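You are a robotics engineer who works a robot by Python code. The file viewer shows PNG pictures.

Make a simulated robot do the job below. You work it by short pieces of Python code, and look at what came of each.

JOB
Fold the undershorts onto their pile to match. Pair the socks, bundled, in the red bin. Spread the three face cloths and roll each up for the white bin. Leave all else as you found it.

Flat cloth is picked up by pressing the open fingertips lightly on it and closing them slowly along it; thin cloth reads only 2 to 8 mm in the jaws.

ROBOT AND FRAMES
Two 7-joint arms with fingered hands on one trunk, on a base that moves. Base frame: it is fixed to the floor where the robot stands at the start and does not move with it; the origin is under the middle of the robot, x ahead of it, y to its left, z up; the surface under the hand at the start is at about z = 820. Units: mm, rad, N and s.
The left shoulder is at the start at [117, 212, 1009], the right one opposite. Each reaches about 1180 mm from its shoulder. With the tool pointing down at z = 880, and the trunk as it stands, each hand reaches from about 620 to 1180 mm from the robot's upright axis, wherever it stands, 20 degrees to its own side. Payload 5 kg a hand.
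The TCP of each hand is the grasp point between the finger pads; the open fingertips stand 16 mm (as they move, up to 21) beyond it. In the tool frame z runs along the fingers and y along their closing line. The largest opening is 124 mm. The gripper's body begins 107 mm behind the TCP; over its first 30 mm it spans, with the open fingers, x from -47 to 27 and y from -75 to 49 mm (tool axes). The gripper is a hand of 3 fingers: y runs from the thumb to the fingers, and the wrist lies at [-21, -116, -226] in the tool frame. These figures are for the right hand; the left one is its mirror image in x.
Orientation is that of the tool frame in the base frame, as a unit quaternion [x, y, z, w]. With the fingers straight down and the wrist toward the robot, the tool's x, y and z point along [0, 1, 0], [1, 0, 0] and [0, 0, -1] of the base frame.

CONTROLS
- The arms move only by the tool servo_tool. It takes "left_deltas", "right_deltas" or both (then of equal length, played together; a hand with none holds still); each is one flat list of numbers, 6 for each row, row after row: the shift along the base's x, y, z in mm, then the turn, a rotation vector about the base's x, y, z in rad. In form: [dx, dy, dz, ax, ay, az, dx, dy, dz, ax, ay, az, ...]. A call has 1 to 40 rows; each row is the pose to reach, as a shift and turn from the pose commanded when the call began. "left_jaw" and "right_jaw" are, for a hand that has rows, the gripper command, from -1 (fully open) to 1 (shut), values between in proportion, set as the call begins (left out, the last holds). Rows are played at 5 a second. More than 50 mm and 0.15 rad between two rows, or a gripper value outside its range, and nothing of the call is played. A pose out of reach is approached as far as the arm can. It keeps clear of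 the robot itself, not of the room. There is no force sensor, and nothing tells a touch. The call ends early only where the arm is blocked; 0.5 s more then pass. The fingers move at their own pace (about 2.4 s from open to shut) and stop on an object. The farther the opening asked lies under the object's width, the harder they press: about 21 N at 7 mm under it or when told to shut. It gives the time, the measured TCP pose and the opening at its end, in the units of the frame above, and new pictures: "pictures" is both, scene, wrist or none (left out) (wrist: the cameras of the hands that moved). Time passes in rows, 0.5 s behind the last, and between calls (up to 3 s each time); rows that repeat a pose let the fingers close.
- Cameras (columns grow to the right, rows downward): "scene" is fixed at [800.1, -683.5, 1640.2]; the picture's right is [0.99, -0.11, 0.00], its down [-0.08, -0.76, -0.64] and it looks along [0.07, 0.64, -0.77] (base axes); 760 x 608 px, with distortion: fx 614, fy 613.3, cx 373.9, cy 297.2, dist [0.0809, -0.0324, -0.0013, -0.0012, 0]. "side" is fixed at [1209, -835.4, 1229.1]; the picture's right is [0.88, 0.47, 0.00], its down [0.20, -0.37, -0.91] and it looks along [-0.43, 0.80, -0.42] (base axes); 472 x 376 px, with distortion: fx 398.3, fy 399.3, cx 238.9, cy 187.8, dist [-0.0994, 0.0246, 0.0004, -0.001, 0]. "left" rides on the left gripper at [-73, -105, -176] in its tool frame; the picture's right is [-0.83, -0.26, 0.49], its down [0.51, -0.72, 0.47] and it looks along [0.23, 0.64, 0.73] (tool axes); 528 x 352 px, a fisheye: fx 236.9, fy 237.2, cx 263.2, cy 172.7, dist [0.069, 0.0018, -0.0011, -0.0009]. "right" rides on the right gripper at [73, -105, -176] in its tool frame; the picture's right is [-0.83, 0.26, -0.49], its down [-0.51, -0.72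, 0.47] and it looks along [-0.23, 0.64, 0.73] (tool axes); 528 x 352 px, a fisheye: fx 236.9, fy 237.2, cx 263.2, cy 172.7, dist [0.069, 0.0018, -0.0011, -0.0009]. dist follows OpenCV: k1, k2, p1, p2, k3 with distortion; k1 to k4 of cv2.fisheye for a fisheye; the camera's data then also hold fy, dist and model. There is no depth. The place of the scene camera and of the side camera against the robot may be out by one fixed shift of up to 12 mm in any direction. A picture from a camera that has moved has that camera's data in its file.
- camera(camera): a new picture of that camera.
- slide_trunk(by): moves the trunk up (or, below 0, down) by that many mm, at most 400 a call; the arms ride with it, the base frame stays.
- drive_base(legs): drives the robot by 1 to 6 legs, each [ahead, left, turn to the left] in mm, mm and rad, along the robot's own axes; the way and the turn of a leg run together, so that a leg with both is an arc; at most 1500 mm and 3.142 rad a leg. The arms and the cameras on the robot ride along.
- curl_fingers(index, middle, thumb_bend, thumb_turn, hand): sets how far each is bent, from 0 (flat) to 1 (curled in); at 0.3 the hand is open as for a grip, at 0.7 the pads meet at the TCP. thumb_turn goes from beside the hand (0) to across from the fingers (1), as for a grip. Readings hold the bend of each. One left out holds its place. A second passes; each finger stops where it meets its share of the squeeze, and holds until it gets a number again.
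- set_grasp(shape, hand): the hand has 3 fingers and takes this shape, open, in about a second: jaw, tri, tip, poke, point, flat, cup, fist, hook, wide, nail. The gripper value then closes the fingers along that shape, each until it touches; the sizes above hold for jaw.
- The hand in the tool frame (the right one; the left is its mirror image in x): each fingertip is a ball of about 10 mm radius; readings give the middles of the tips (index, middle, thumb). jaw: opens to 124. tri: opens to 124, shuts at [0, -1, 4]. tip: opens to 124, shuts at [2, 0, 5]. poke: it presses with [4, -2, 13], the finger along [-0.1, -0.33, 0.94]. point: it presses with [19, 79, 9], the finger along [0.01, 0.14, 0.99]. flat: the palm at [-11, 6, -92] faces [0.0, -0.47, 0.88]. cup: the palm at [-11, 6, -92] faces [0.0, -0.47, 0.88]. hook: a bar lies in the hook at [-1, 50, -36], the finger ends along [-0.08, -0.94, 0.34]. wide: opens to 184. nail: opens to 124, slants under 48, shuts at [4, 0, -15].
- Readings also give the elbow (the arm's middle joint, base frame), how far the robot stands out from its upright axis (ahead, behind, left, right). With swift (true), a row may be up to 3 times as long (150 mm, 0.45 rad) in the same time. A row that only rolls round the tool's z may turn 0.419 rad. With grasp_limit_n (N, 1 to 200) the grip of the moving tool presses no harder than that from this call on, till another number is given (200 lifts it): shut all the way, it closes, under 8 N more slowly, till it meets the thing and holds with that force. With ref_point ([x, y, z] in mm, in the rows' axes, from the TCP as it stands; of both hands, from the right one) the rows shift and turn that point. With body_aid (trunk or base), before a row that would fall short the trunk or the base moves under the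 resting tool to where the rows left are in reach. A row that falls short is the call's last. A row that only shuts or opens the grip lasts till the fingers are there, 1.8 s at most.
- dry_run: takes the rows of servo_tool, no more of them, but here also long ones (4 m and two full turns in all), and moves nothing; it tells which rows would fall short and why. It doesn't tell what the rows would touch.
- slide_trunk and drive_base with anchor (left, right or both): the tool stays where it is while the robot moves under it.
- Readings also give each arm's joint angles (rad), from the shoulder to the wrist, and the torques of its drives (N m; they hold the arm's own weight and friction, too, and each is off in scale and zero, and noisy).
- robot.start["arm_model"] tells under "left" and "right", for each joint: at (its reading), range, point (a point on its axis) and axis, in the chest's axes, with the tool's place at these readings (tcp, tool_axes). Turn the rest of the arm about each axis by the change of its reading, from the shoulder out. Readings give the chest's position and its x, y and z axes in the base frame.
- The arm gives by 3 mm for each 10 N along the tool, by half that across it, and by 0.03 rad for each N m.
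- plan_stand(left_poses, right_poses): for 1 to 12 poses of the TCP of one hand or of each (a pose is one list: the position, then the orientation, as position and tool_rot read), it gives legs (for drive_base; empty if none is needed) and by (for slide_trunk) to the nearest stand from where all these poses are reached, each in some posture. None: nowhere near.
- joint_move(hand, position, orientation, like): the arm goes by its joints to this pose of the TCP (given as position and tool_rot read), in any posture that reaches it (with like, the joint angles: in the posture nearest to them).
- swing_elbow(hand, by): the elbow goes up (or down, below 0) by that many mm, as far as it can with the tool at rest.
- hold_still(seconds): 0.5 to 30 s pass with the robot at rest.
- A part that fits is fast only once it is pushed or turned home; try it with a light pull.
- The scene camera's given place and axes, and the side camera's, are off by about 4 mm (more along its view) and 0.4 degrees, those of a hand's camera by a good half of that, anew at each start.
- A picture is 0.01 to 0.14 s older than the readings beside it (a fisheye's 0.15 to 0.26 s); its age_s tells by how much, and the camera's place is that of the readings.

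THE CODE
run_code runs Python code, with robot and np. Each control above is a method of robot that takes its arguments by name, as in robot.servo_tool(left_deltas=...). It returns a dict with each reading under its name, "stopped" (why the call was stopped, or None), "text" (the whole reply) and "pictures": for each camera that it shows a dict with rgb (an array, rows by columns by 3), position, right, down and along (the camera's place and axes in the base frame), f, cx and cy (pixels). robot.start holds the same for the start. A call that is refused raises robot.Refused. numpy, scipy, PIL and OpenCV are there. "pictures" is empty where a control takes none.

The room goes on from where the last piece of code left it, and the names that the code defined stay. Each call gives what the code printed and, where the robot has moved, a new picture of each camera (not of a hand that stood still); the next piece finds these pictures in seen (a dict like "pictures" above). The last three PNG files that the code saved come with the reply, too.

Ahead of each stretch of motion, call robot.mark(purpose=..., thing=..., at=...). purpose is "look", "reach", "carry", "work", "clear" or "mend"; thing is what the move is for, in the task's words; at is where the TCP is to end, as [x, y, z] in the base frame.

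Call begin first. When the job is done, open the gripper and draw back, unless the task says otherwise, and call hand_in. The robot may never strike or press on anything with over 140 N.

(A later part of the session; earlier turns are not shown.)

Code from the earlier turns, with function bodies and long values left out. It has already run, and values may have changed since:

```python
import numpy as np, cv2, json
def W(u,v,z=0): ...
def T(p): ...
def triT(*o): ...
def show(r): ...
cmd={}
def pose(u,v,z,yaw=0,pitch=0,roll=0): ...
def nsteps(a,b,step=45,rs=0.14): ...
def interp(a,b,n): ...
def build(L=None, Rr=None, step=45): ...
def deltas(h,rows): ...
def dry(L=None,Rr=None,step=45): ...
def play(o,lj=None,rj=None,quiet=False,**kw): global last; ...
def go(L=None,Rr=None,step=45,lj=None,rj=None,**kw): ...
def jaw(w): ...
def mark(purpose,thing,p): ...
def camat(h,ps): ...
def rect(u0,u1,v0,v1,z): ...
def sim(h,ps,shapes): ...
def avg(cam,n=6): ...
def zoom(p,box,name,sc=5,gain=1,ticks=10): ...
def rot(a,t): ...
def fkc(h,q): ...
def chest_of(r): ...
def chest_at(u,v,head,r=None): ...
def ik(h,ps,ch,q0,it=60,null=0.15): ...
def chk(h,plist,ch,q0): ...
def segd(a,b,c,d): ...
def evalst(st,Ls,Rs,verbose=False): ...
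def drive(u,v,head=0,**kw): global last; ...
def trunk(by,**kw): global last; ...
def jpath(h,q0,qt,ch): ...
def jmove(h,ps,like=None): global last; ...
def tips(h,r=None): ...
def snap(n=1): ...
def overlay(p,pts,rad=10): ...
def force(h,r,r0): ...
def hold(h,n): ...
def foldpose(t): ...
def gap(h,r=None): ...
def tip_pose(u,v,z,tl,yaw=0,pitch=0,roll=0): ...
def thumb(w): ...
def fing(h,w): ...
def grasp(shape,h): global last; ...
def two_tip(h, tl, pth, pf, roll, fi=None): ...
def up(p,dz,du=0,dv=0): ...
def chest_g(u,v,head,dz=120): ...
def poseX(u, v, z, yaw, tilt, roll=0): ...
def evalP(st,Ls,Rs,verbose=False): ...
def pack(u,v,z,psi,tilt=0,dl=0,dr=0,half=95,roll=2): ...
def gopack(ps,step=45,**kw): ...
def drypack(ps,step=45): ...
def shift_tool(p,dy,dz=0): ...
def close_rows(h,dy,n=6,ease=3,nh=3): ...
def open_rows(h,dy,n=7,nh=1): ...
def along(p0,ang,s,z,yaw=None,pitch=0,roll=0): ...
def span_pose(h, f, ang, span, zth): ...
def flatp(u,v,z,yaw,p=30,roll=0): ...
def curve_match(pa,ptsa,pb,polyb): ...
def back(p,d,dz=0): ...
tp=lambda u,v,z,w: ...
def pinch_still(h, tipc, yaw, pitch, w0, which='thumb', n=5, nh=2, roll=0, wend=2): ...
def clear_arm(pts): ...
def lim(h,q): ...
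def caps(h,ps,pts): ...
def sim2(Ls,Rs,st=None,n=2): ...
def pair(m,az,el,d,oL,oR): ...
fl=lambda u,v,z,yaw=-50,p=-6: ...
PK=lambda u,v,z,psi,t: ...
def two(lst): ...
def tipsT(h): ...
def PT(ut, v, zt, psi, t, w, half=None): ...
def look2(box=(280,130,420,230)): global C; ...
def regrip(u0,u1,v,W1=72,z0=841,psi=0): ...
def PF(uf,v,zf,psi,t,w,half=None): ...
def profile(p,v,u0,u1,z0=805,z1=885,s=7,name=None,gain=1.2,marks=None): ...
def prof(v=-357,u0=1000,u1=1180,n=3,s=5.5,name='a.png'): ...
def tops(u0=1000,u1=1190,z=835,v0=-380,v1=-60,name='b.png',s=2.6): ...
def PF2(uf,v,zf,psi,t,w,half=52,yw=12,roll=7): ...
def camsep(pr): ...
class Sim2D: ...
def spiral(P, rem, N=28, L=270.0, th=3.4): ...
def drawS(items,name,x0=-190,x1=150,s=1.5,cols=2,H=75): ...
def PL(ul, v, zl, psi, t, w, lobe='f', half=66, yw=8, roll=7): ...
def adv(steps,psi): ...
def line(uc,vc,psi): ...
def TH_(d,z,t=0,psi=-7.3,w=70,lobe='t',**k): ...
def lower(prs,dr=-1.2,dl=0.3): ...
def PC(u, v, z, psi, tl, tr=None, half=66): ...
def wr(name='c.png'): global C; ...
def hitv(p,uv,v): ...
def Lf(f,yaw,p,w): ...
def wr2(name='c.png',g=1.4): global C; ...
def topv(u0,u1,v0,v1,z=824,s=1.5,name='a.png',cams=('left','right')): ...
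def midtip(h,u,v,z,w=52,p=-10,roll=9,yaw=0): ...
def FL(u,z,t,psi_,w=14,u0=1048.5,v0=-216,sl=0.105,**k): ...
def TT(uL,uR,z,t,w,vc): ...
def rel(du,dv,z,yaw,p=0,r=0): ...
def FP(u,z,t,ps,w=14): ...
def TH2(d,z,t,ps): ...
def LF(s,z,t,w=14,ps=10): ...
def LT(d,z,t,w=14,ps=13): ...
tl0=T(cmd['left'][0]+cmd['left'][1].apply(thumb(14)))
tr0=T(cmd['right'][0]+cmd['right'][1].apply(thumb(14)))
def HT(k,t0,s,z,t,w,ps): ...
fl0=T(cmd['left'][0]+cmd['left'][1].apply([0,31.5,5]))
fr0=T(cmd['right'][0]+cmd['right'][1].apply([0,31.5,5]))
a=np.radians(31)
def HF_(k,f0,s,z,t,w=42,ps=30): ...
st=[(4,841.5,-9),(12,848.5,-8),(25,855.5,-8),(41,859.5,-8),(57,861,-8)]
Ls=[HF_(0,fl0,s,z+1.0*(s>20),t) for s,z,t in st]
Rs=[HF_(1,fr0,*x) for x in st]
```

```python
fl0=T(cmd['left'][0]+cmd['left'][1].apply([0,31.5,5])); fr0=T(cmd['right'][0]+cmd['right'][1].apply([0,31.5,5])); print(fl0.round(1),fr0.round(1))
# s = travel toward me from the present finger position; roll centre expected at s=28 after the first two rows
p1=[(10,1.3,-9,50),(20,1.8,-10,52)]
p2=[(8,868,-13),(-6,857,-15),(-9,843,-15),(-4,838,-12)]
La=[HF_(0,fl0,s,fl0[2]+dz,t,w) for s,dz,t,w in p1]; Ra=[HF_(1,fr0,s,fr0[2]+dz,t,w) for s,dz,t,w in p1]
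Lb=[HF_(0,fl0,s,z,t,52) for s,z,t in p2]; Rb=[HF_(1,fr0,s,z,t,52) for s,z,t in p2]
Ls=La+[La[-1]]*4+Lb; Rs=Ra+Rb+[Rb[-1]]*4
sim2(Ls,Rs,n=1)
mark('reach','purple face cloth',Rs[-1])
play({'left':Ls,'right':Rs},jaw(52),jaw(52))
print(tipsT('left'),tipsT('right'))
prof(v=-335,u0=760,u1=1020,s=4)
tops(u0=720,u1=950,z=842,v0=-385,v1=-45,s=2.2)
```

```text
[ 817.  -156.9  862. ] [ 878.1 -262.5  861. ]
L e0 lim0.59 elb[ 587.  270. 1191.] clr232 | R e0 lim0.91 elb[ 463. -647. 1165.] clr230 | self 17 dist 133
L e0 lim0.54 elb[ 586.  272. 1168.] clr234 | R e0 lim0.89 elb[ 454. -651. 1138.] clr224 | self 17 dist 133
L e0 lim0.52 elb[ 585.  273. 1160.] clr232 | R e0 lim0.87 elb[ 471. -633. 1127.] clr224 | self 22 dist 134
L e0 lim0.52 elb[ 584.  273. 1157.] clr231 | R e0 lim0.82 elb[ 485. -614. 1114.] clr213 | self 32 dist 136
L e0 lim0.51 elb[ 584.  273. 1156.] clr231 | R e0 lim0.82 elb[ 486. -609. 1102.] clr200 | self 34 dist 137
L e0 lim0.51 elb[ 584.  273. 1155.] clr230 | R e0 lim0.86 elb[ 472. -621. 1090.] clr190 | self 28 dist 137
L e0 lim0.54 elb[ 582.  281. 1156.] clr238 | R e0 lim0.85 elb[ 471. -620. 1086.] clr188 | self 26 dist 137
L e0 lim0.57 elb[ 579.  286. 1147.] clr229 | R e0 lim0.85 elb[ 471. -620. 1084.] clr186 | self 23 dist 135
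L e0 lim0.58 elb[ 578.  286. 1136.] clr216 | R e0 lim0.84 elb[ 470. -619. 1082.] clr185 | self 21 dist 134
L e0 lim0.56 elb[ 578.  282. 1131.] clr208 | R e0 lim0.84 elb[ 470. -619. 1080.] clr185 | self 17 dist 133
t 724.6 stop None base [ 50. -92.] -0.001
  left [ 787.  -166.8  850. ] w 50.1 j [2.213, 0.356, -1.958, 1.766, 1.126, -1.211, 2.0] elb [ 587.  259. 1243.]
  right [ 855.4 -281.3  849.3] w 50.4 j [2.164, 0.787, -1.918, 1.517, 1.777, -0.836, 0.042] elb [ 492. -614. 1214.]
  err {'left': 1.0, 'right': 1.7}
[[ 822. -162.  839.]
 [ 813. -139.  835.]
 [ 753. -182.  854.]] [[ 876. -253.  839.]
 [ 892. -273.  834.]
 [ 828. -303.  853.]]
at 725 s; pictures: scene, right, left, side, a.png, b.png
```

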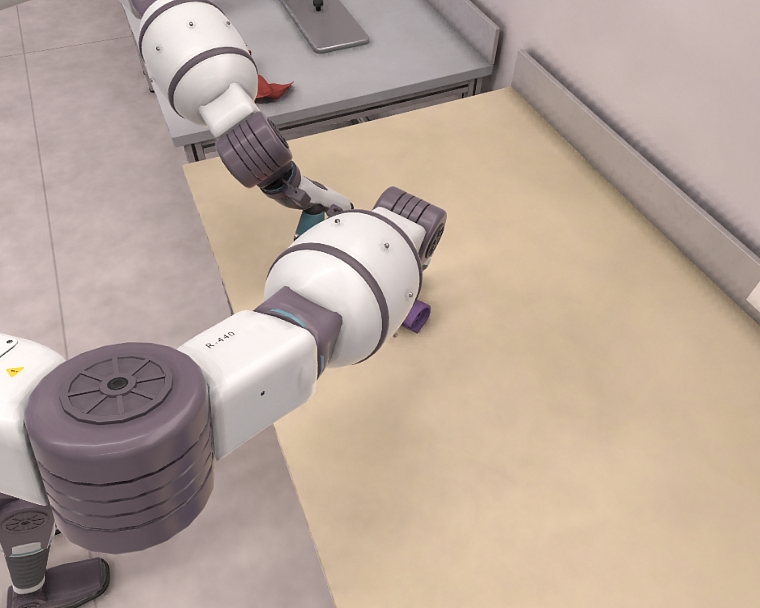

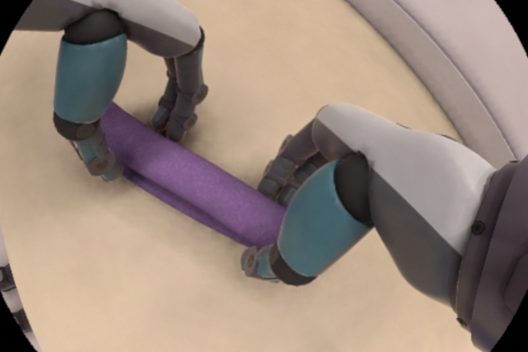

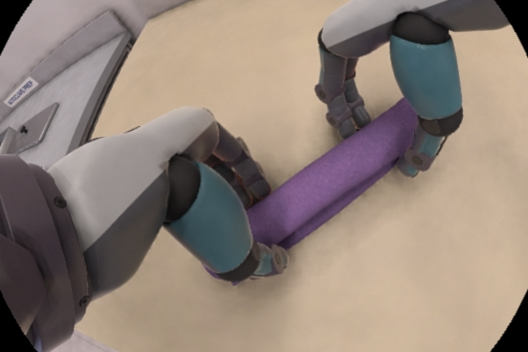

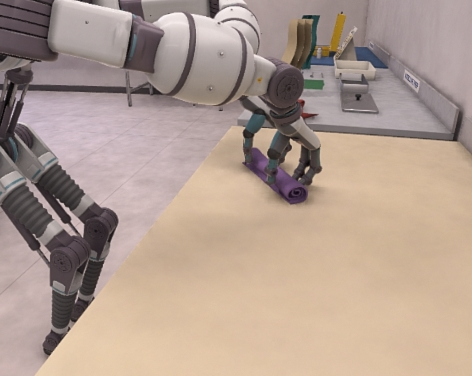

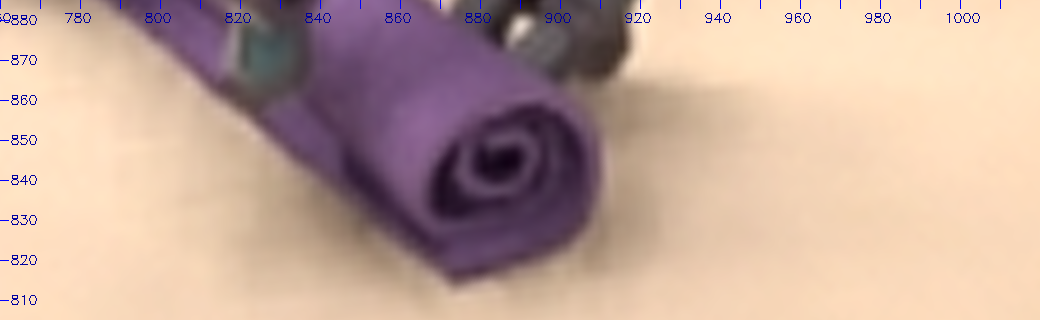

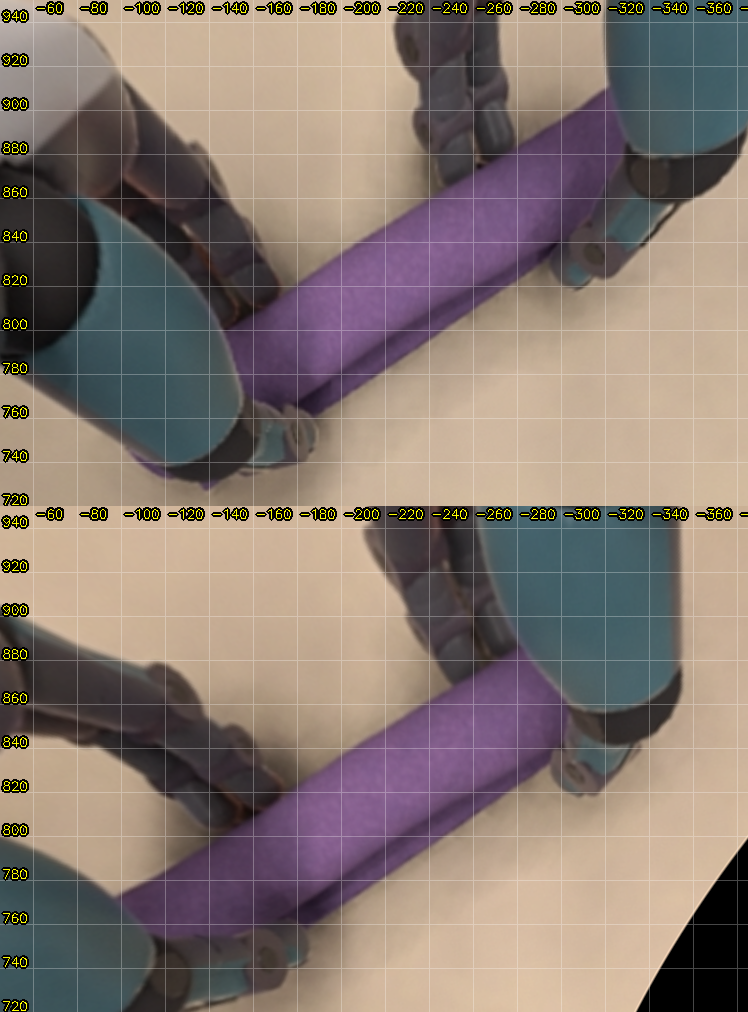

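```python
play({'left':[cmd['left']]*4,'right':[cmd['right']]*4},1,1,grasp_limit_n=8,quiet=True)
print(gap('left'),gap('right'))
m=T((cmd['left'][0]+cmd['right'][0])/2); print(m.round(1), np.linalg.norm(cmd['left'][0]-cmd['right'][0]))
cur=(cmd['left'],cmd['right'])
a_=(up(cur[0],14),up(cur[1],14))
b_=PC(820,-195,905,22,-3); c_=PC(815,-92,1000,0,24)
Ls,Rs=two([a_,b_,c_])
sim2(Ls,Rs)
mark('carry','purple face cloth',c_[1])
go(Ls,Rs,step=35)
C=snap(2)
zoom(C['side'],(210,50,380,190),'a.png',6,1.4)
wr2()
for h in ('left','right'): print(h,T(cmd[h][0]).round(1),gap(h))
```

```text
[34.2 39.4] [41.2 39.7]
[ 821.3 -224.7  850.4] 133.27818023038841
L e0 lim0.58 elb[ 581.  281. 1157.] clr225 | R e0 lim0.94 elb[ 477. -627. 1134.] clr218 | self 17 dist 133
L e0 lim0.55 elb[ 568.  317. 1166.] clr251 | R e0 lim0.79 elb[ 451. -649. 1117.] clr226 | self 17 dist 133
L e0 lim0.36 elb[ 472.  455. 1146.] clr259 | R e0 lim0.36 elb[ 463. -628. 1084.] clr229 | self 17 dist 133
t 729.3 stop None base [ 50. -92.] -0.001
  left [ 812.7  -24.  1002.6] w 2.4 j [2.452, 0.764, -2.087, 2.154, 0.471, -1.0, 1.749] elb [ 483.  430. 1315.]
  right [ 814.2 -156.7 1003.8] w 0.7 j [2.22, 0.834, -1.812, 2.149, 0.482, -1.077, 1.55] elb [ 480. -631. 1237.]
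  err {'left': 2.2, 'right': 2.1}
left [ 813.3  -25.5 1004.1] [31.6 33.5]
right [ 813.3 -158.5 1004.1] [30.8 30.8]
at 730 s; pictures: scene, right, left, side, a.png, c.png
```

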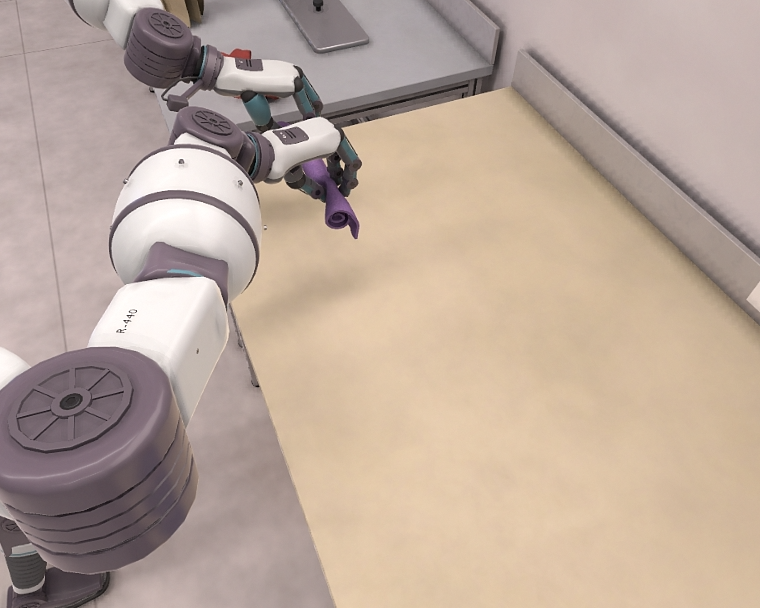

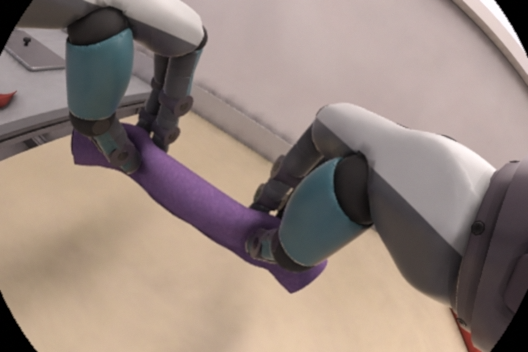

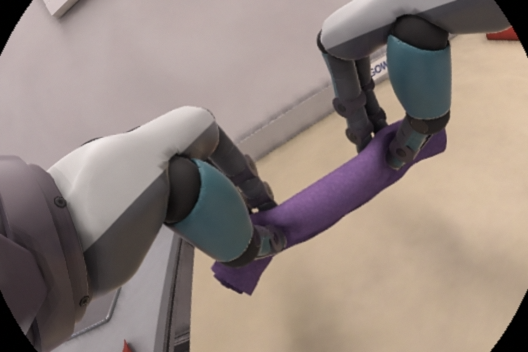

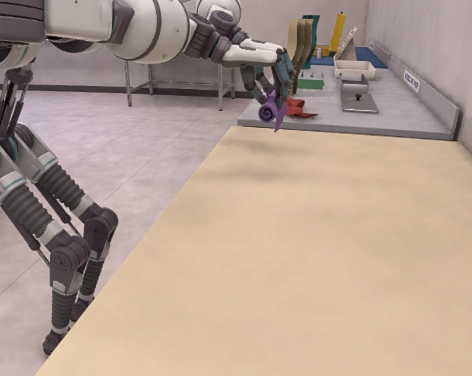

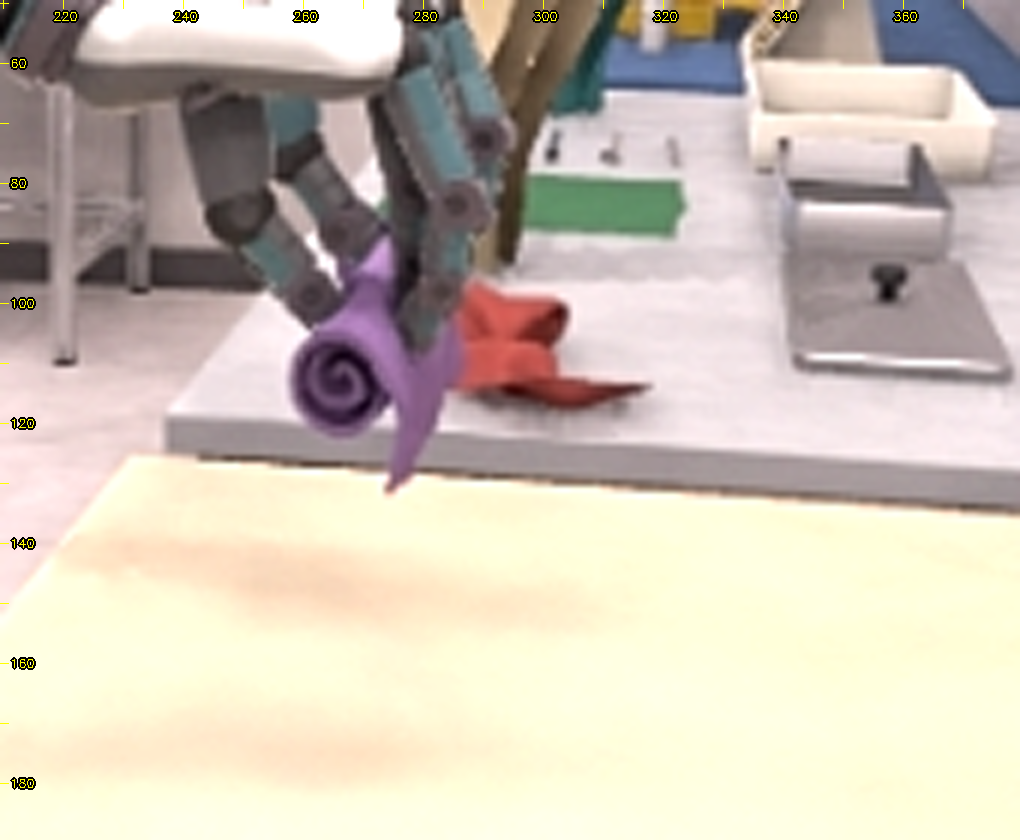

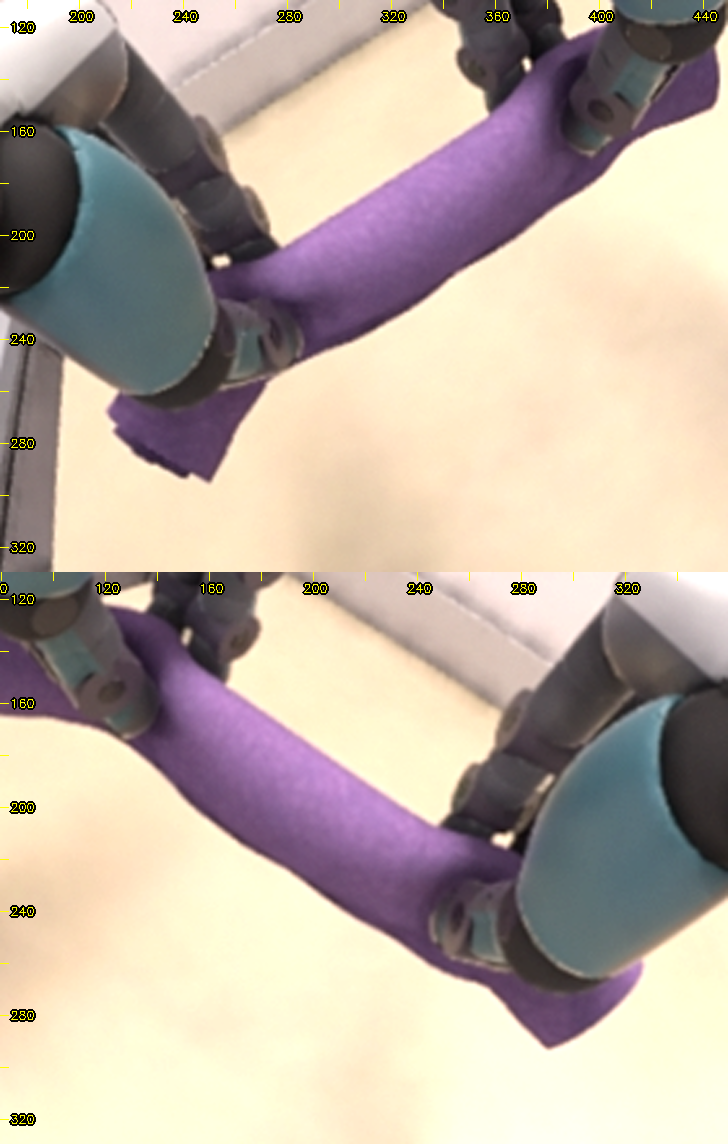

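```python
Sd=avg('side',8); Ss=avg('scene',8)
zoom(Sd,(250,85,300,138),'a.png',18,1.6,ticks=5)
zoom(Ss,(280,140,380,250),'b.png',8,1.6,ticks=5)
print(triT((Sd,(274.5,131)),(Ss,(356,239))), triT((Sd,(266,112.5)),(Ss,(338,219))))
```

```text
(array([ 818.7, -224.6,  948.6]), [0.4, 0.4]) (array([ 795.1, -211.6,  989.2]), [0.5, 0.5])
at 730 s; pictures: a.png, b.png
```

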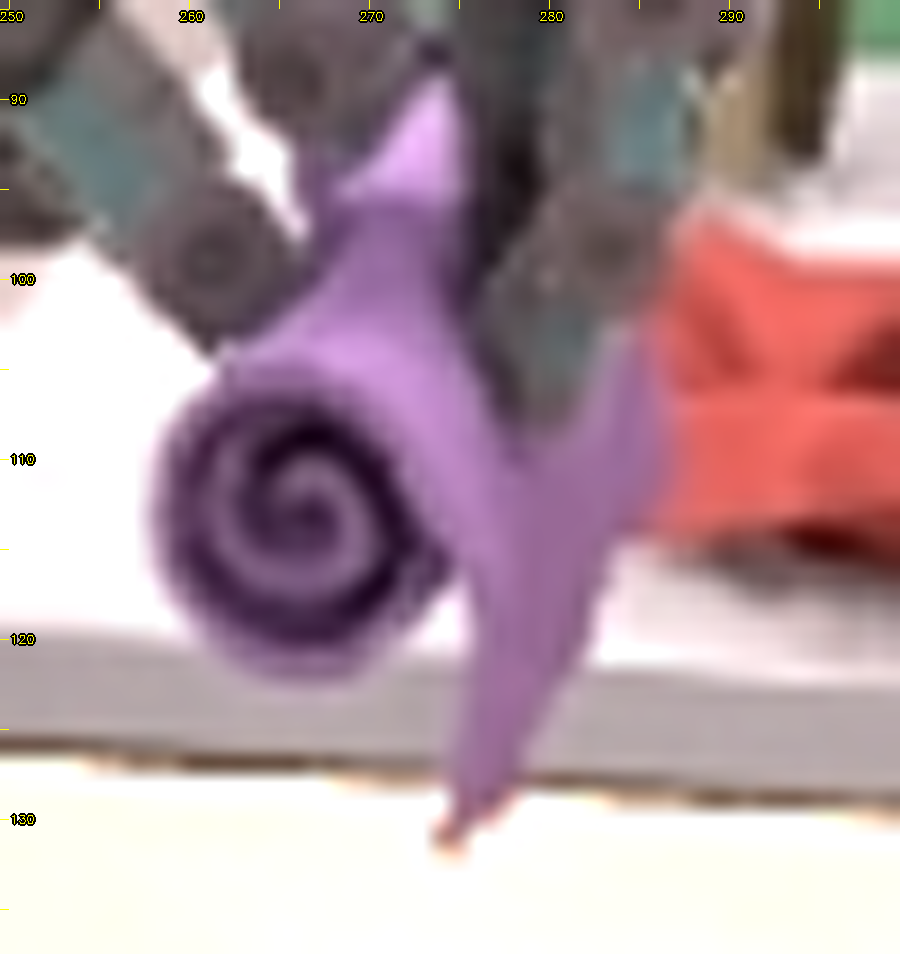

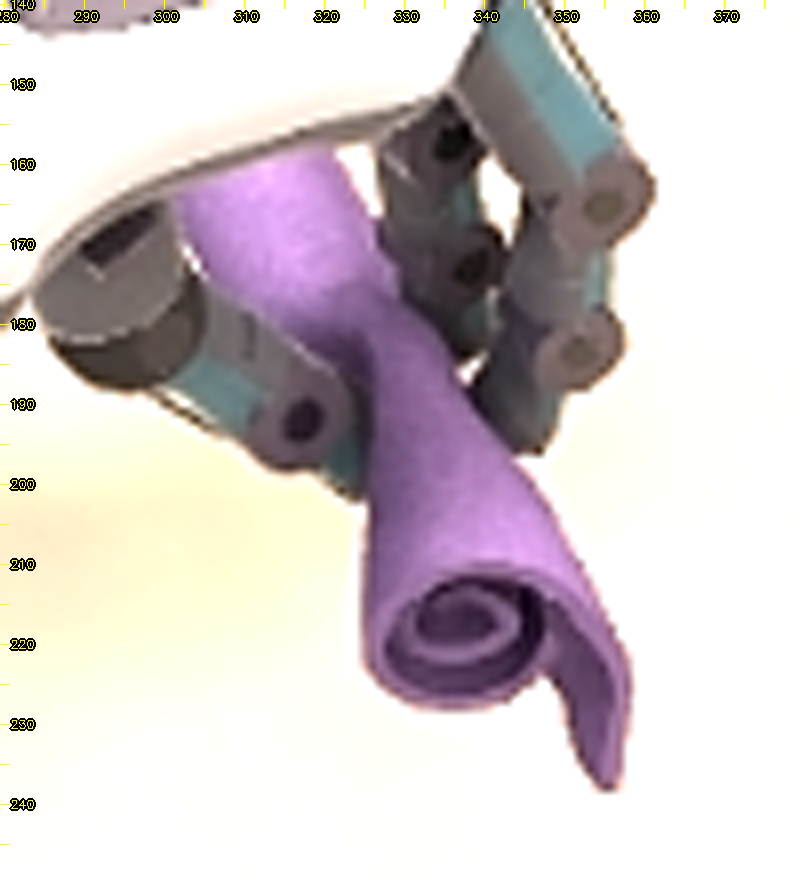

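```python
mark('carry','purple face cloth',W(895,-1456-66,1004))
drive(130,-1456,0)
wr()
tops(u0=980,u1=1320,z=846,v0=-1660,v1=-1250,s=2)
for h in ('left','right'): print(h,T(cmd[h][0]).round(1),gap(h))
```

```text
t 742.2 stop None base [  134. -1466.] 0.001
  left [  892.9 -1401.   1002.9] w 2.4 j [2.452, 0.764, -2.087, 2.152, 0.471, -0.998, 1.747] elb [ 561. -946. 1311.]
  right [  894.4 -1534.3  1003.7] w 0.7 j [2.22, 0.834, -1.812, 2.149, 0.482, -1.077, 1.55] elb [  558. -2008.  1236.]
left [  892.9 -1401.   1002.9] [31.6 33.5]
right [  894.4 -1534.3  1003.7] [30.8 30.8]
at 742 s; pictures: scene, right, left, side, c.png, b.png
```

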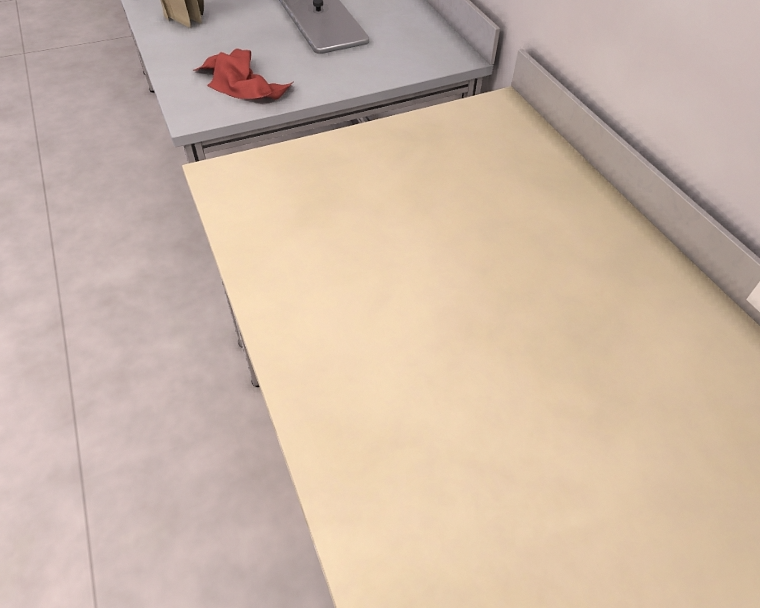

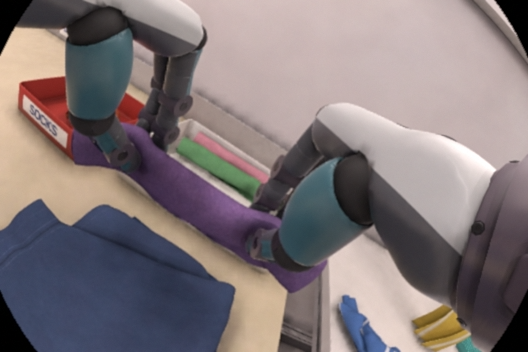

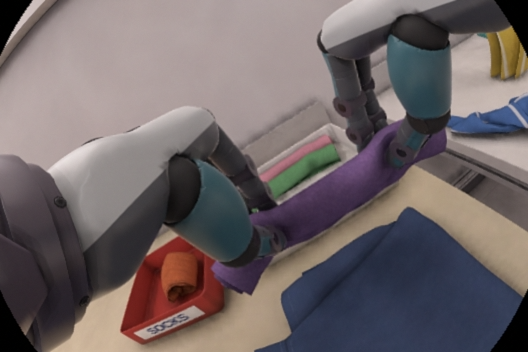

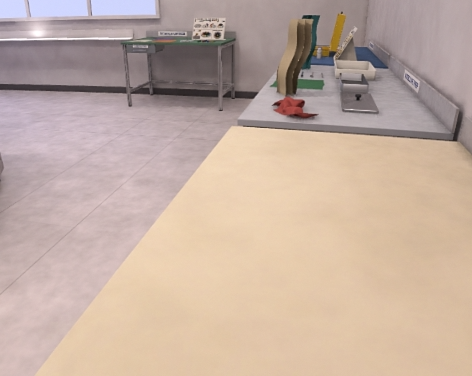

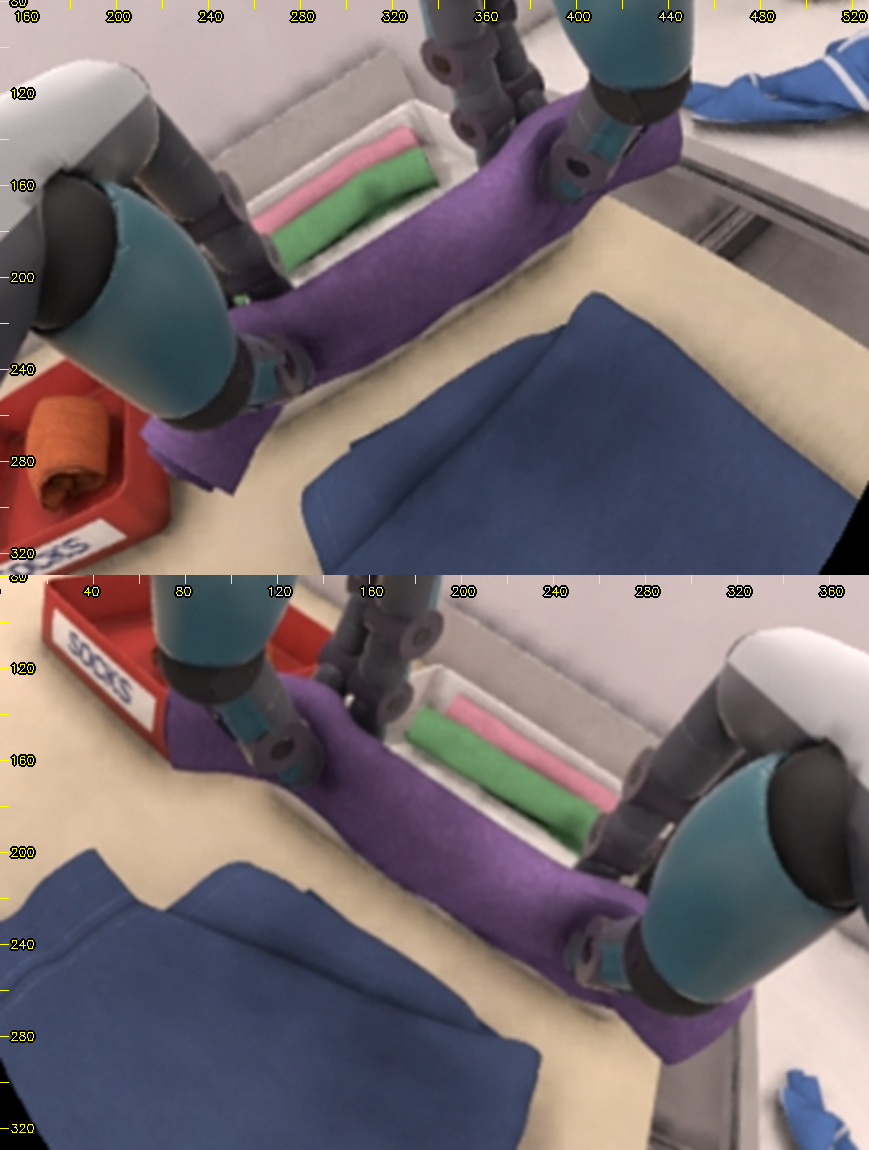

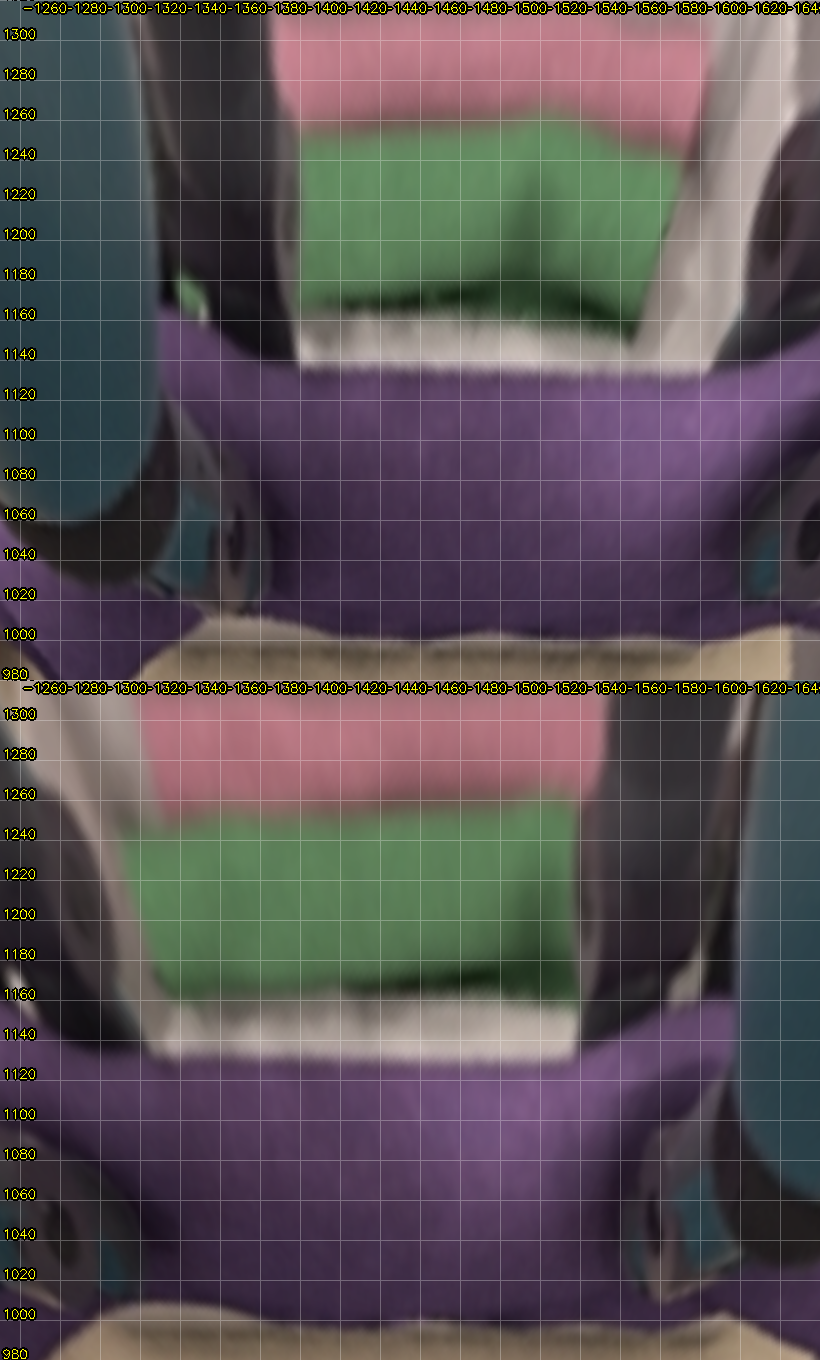

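```python
vb=-1457
pre=[PC(1005,-1461,975,0,19),PC(1075,vb,925,0,12)]
seq=[PC(u,vb,z,0,t) for u,z,t in [(1084,900,10.5),(1090,882,10),(1104,869,12),(1123,860,18),(1145,854.5,25),(1162,852,30),(1170,851,32)]]
Ls,Rs=two(pre+seq); sim2(Ls,Rs,n=1)
o=build(*two(pre),step=35)
mark('carry','purple face cloth',seq[-1][1])
Ls,Rs=two(seq)
play({'left':o['left']+Ls,'right':o['right']+Rs})
wr()
tops(u0=1080,u1=1280,z=846,v0=-1640,v1=-1270,s=2.4)
for h in ('left','right'): print(h,T(cmd[h][0]).round(1),tipsT(h),gap(h))
```

```text
L e0 lim0.70 elb[ 591. -960. 1206.] clr274 | R e0 lim0.70 elb[  595. -1967.  1176.] clr264 | self 17 dist 133
L e0 lim0.99 elb[  619. -1005.  1152.] clr238 | R e0 lim0.99 elb[  624. -1915.  1135.] clr229 | self 17 dist 133
L e0 lim1.00 elb[  620. -1017.  1116.] clr209 | R e0 lim0.96 elb[  625. -1903.  1105.] clr204 | self 17 dist 133
L e0 lim0.97 elb[  619. -1025.  1092.] clr189 | R e0 lim0.94 elb[  624. -1894.  1083.] clr184 | self 17 dist 133
L e0 lim0.95 elb[  618. -1034.  1070.] clr169 | R e0 lim0.92 elb[  623. -1885.  1064.] clr166 | self 17 dist 133
L e0 lim0.94 elb[  612. -1040.  1046.] clr143 | R e0 lim0.91 elb[  617. -1879.  1041.] clr141 | self 17 dist 133
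L e0 lim0.92 elb[  606. -1049.  1020.] clr117 | R e0 lim0.88 elb[  611. -1871.  1016.] clr115 | self 17 dist 133
L e0 lim0.89 elb[  602. -1059.  1001.] clr97 | R e0 lim0.86 elb[  607. -1861.   998.] clr96 | self 17 dist 133
L e0 lim0.87 elb[  600. -1066.   990.] clr88 | R e0 lim0.84 elb[  605. -1854.   988.] clr87 | self 17 dist 133
t 745.6 stop None base [  134. -1466.] 0.001
  left [ 1166.1 -1391.    857.2] w 2.1 j [1.993, 0.496, -1.885, 1.285, 0.143, -0.565, 1.707] elb [  645. -1056.  1147.]
  right [ 1167.4 -1523.8   856.3] w 0.7 j [1.895, 0.487, -1.712, 1.272, 0.162, -0.592, 1.543] elb [  642. -1872.  1112.]
  err {'left': 2.9, 'right': 1.5}
left [ 1167.7 -1390.5   854.8] [[ 1177. -1402.   858.]
 [ 1179. -1377.   856.]
 [ 1151. -1392.   843.]] [31.9 33.8]
right [ 1167.7 -1523.5   854.8] [[ 1176. -1513.   856.]
 [ 1179. -1539.   852.]
 [ 1152. -1527.   842.]] [30.8 30.8]
at 746 s; pictures: scene, right, left, side, c.png, b.png
```

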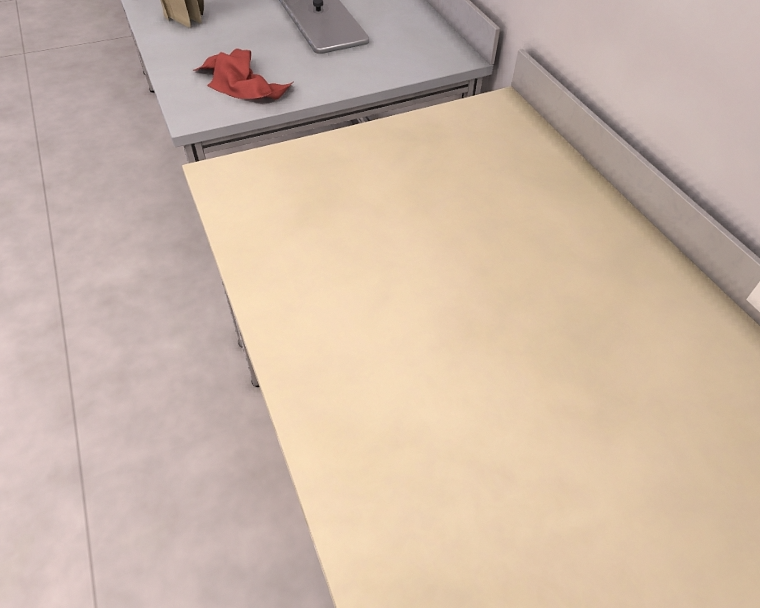

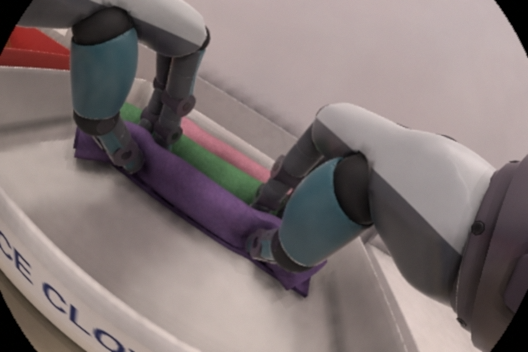

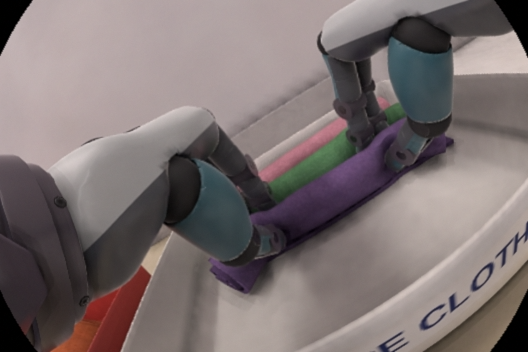

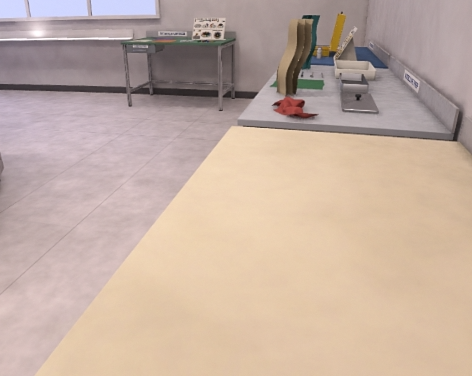

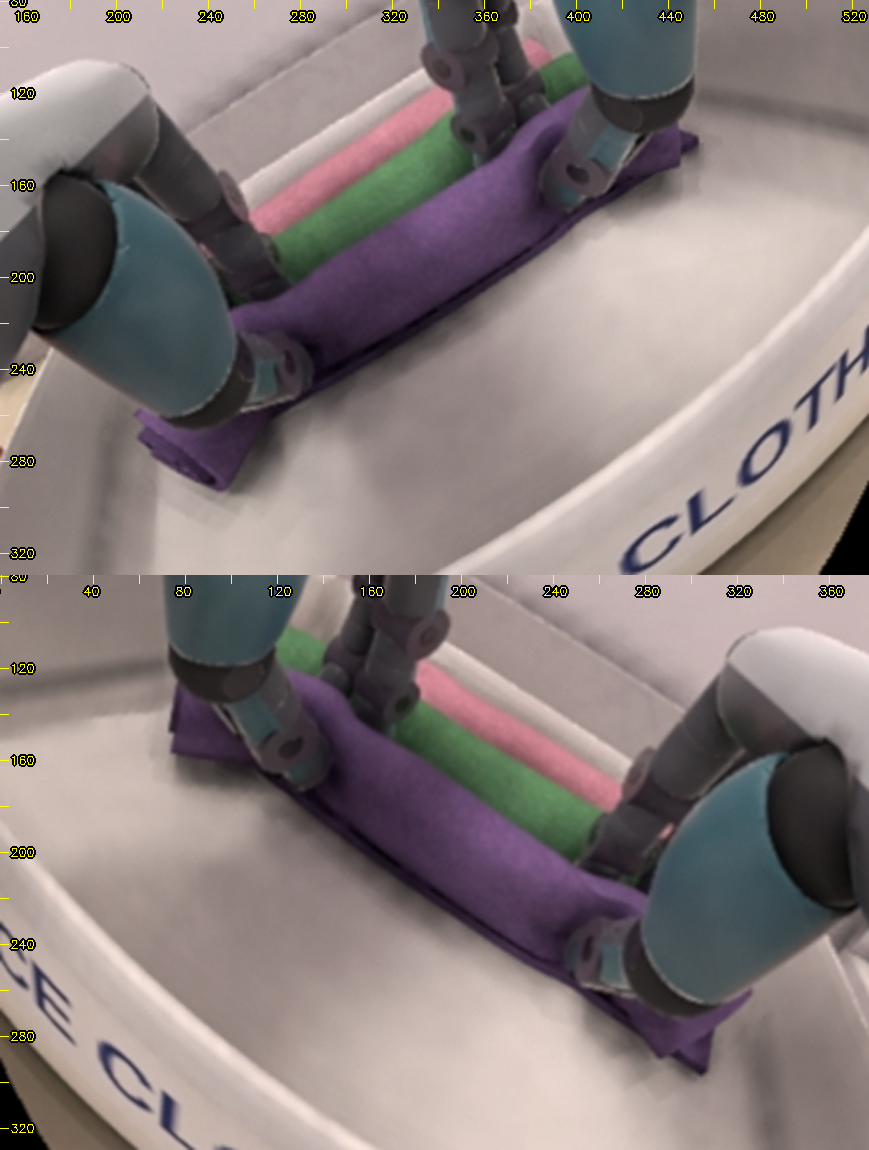

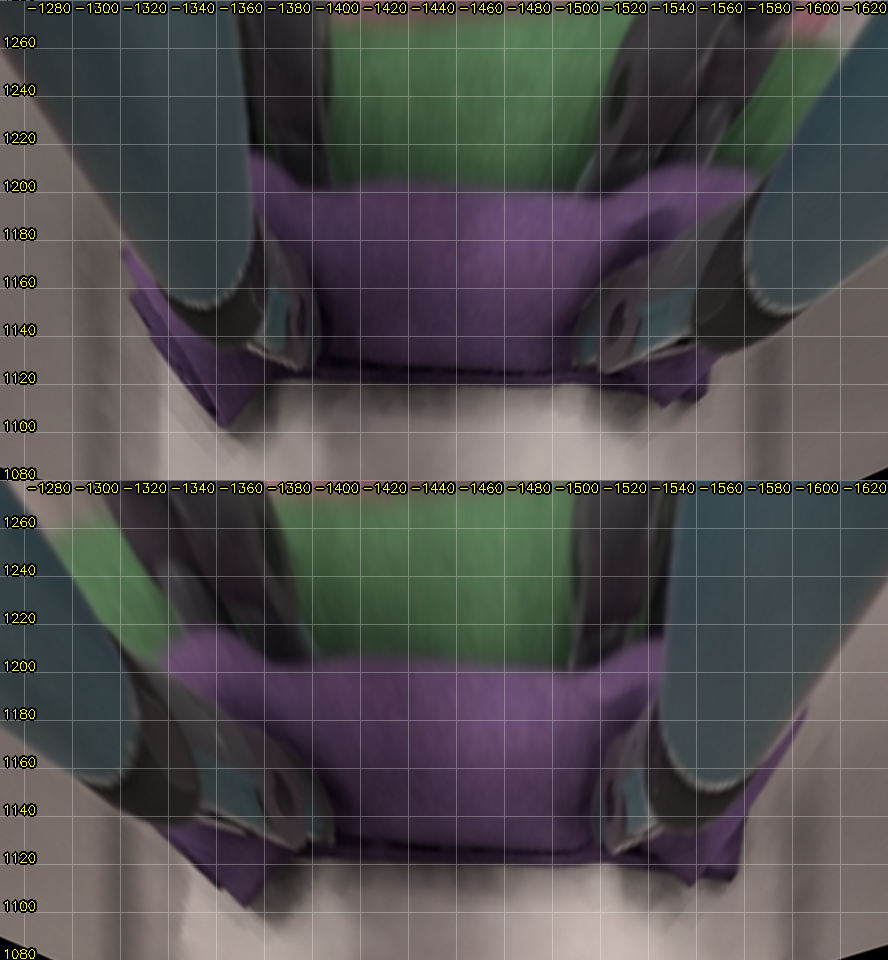

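```python
seq=[PL(u,vb,z,0,t,w,lobe='t') for u,z,t,w in [(1159,847.5,32,22),(1157,847.5,33,33),(1152,847,33,43),(1145,847,32,46),(1135,851,30,46),(1120,870,26,46),(1095,905,20,46),(1065,945,13,46),(1040,975,8,46)]]
Ls,Rs=two(seq)
mark('clear','purple face cloth',Rs[-1])
play({'left':Ls,'right':Rs},jaw(46),jaw(46))
wr()
tops(u0=1080,u1=1320,z=846,v0=-1640,v1=-1270,s=2.2)
```

```text
t 748.8 stop None base [  134. -1466.] 0.001
  left [ 1073.2 -1392.4   984.6] w 47.5 j [2.428, 0.517, -2.133, 1.48, 1.225, -0.639, 1.148] elb [  627. -1044.  1327.]
  right [ 1073.6 -1524.2   983.3] w 45.7 j [2.257, 0.555, -1.857, 1.468, 1.126, -0.801, 1.059] elb [  631. -1901.  1260.]
  err {'left': 1.6, 'right': 1.3}
at 749 s; pictures: scene, right, left, side, c.png, b.png
```

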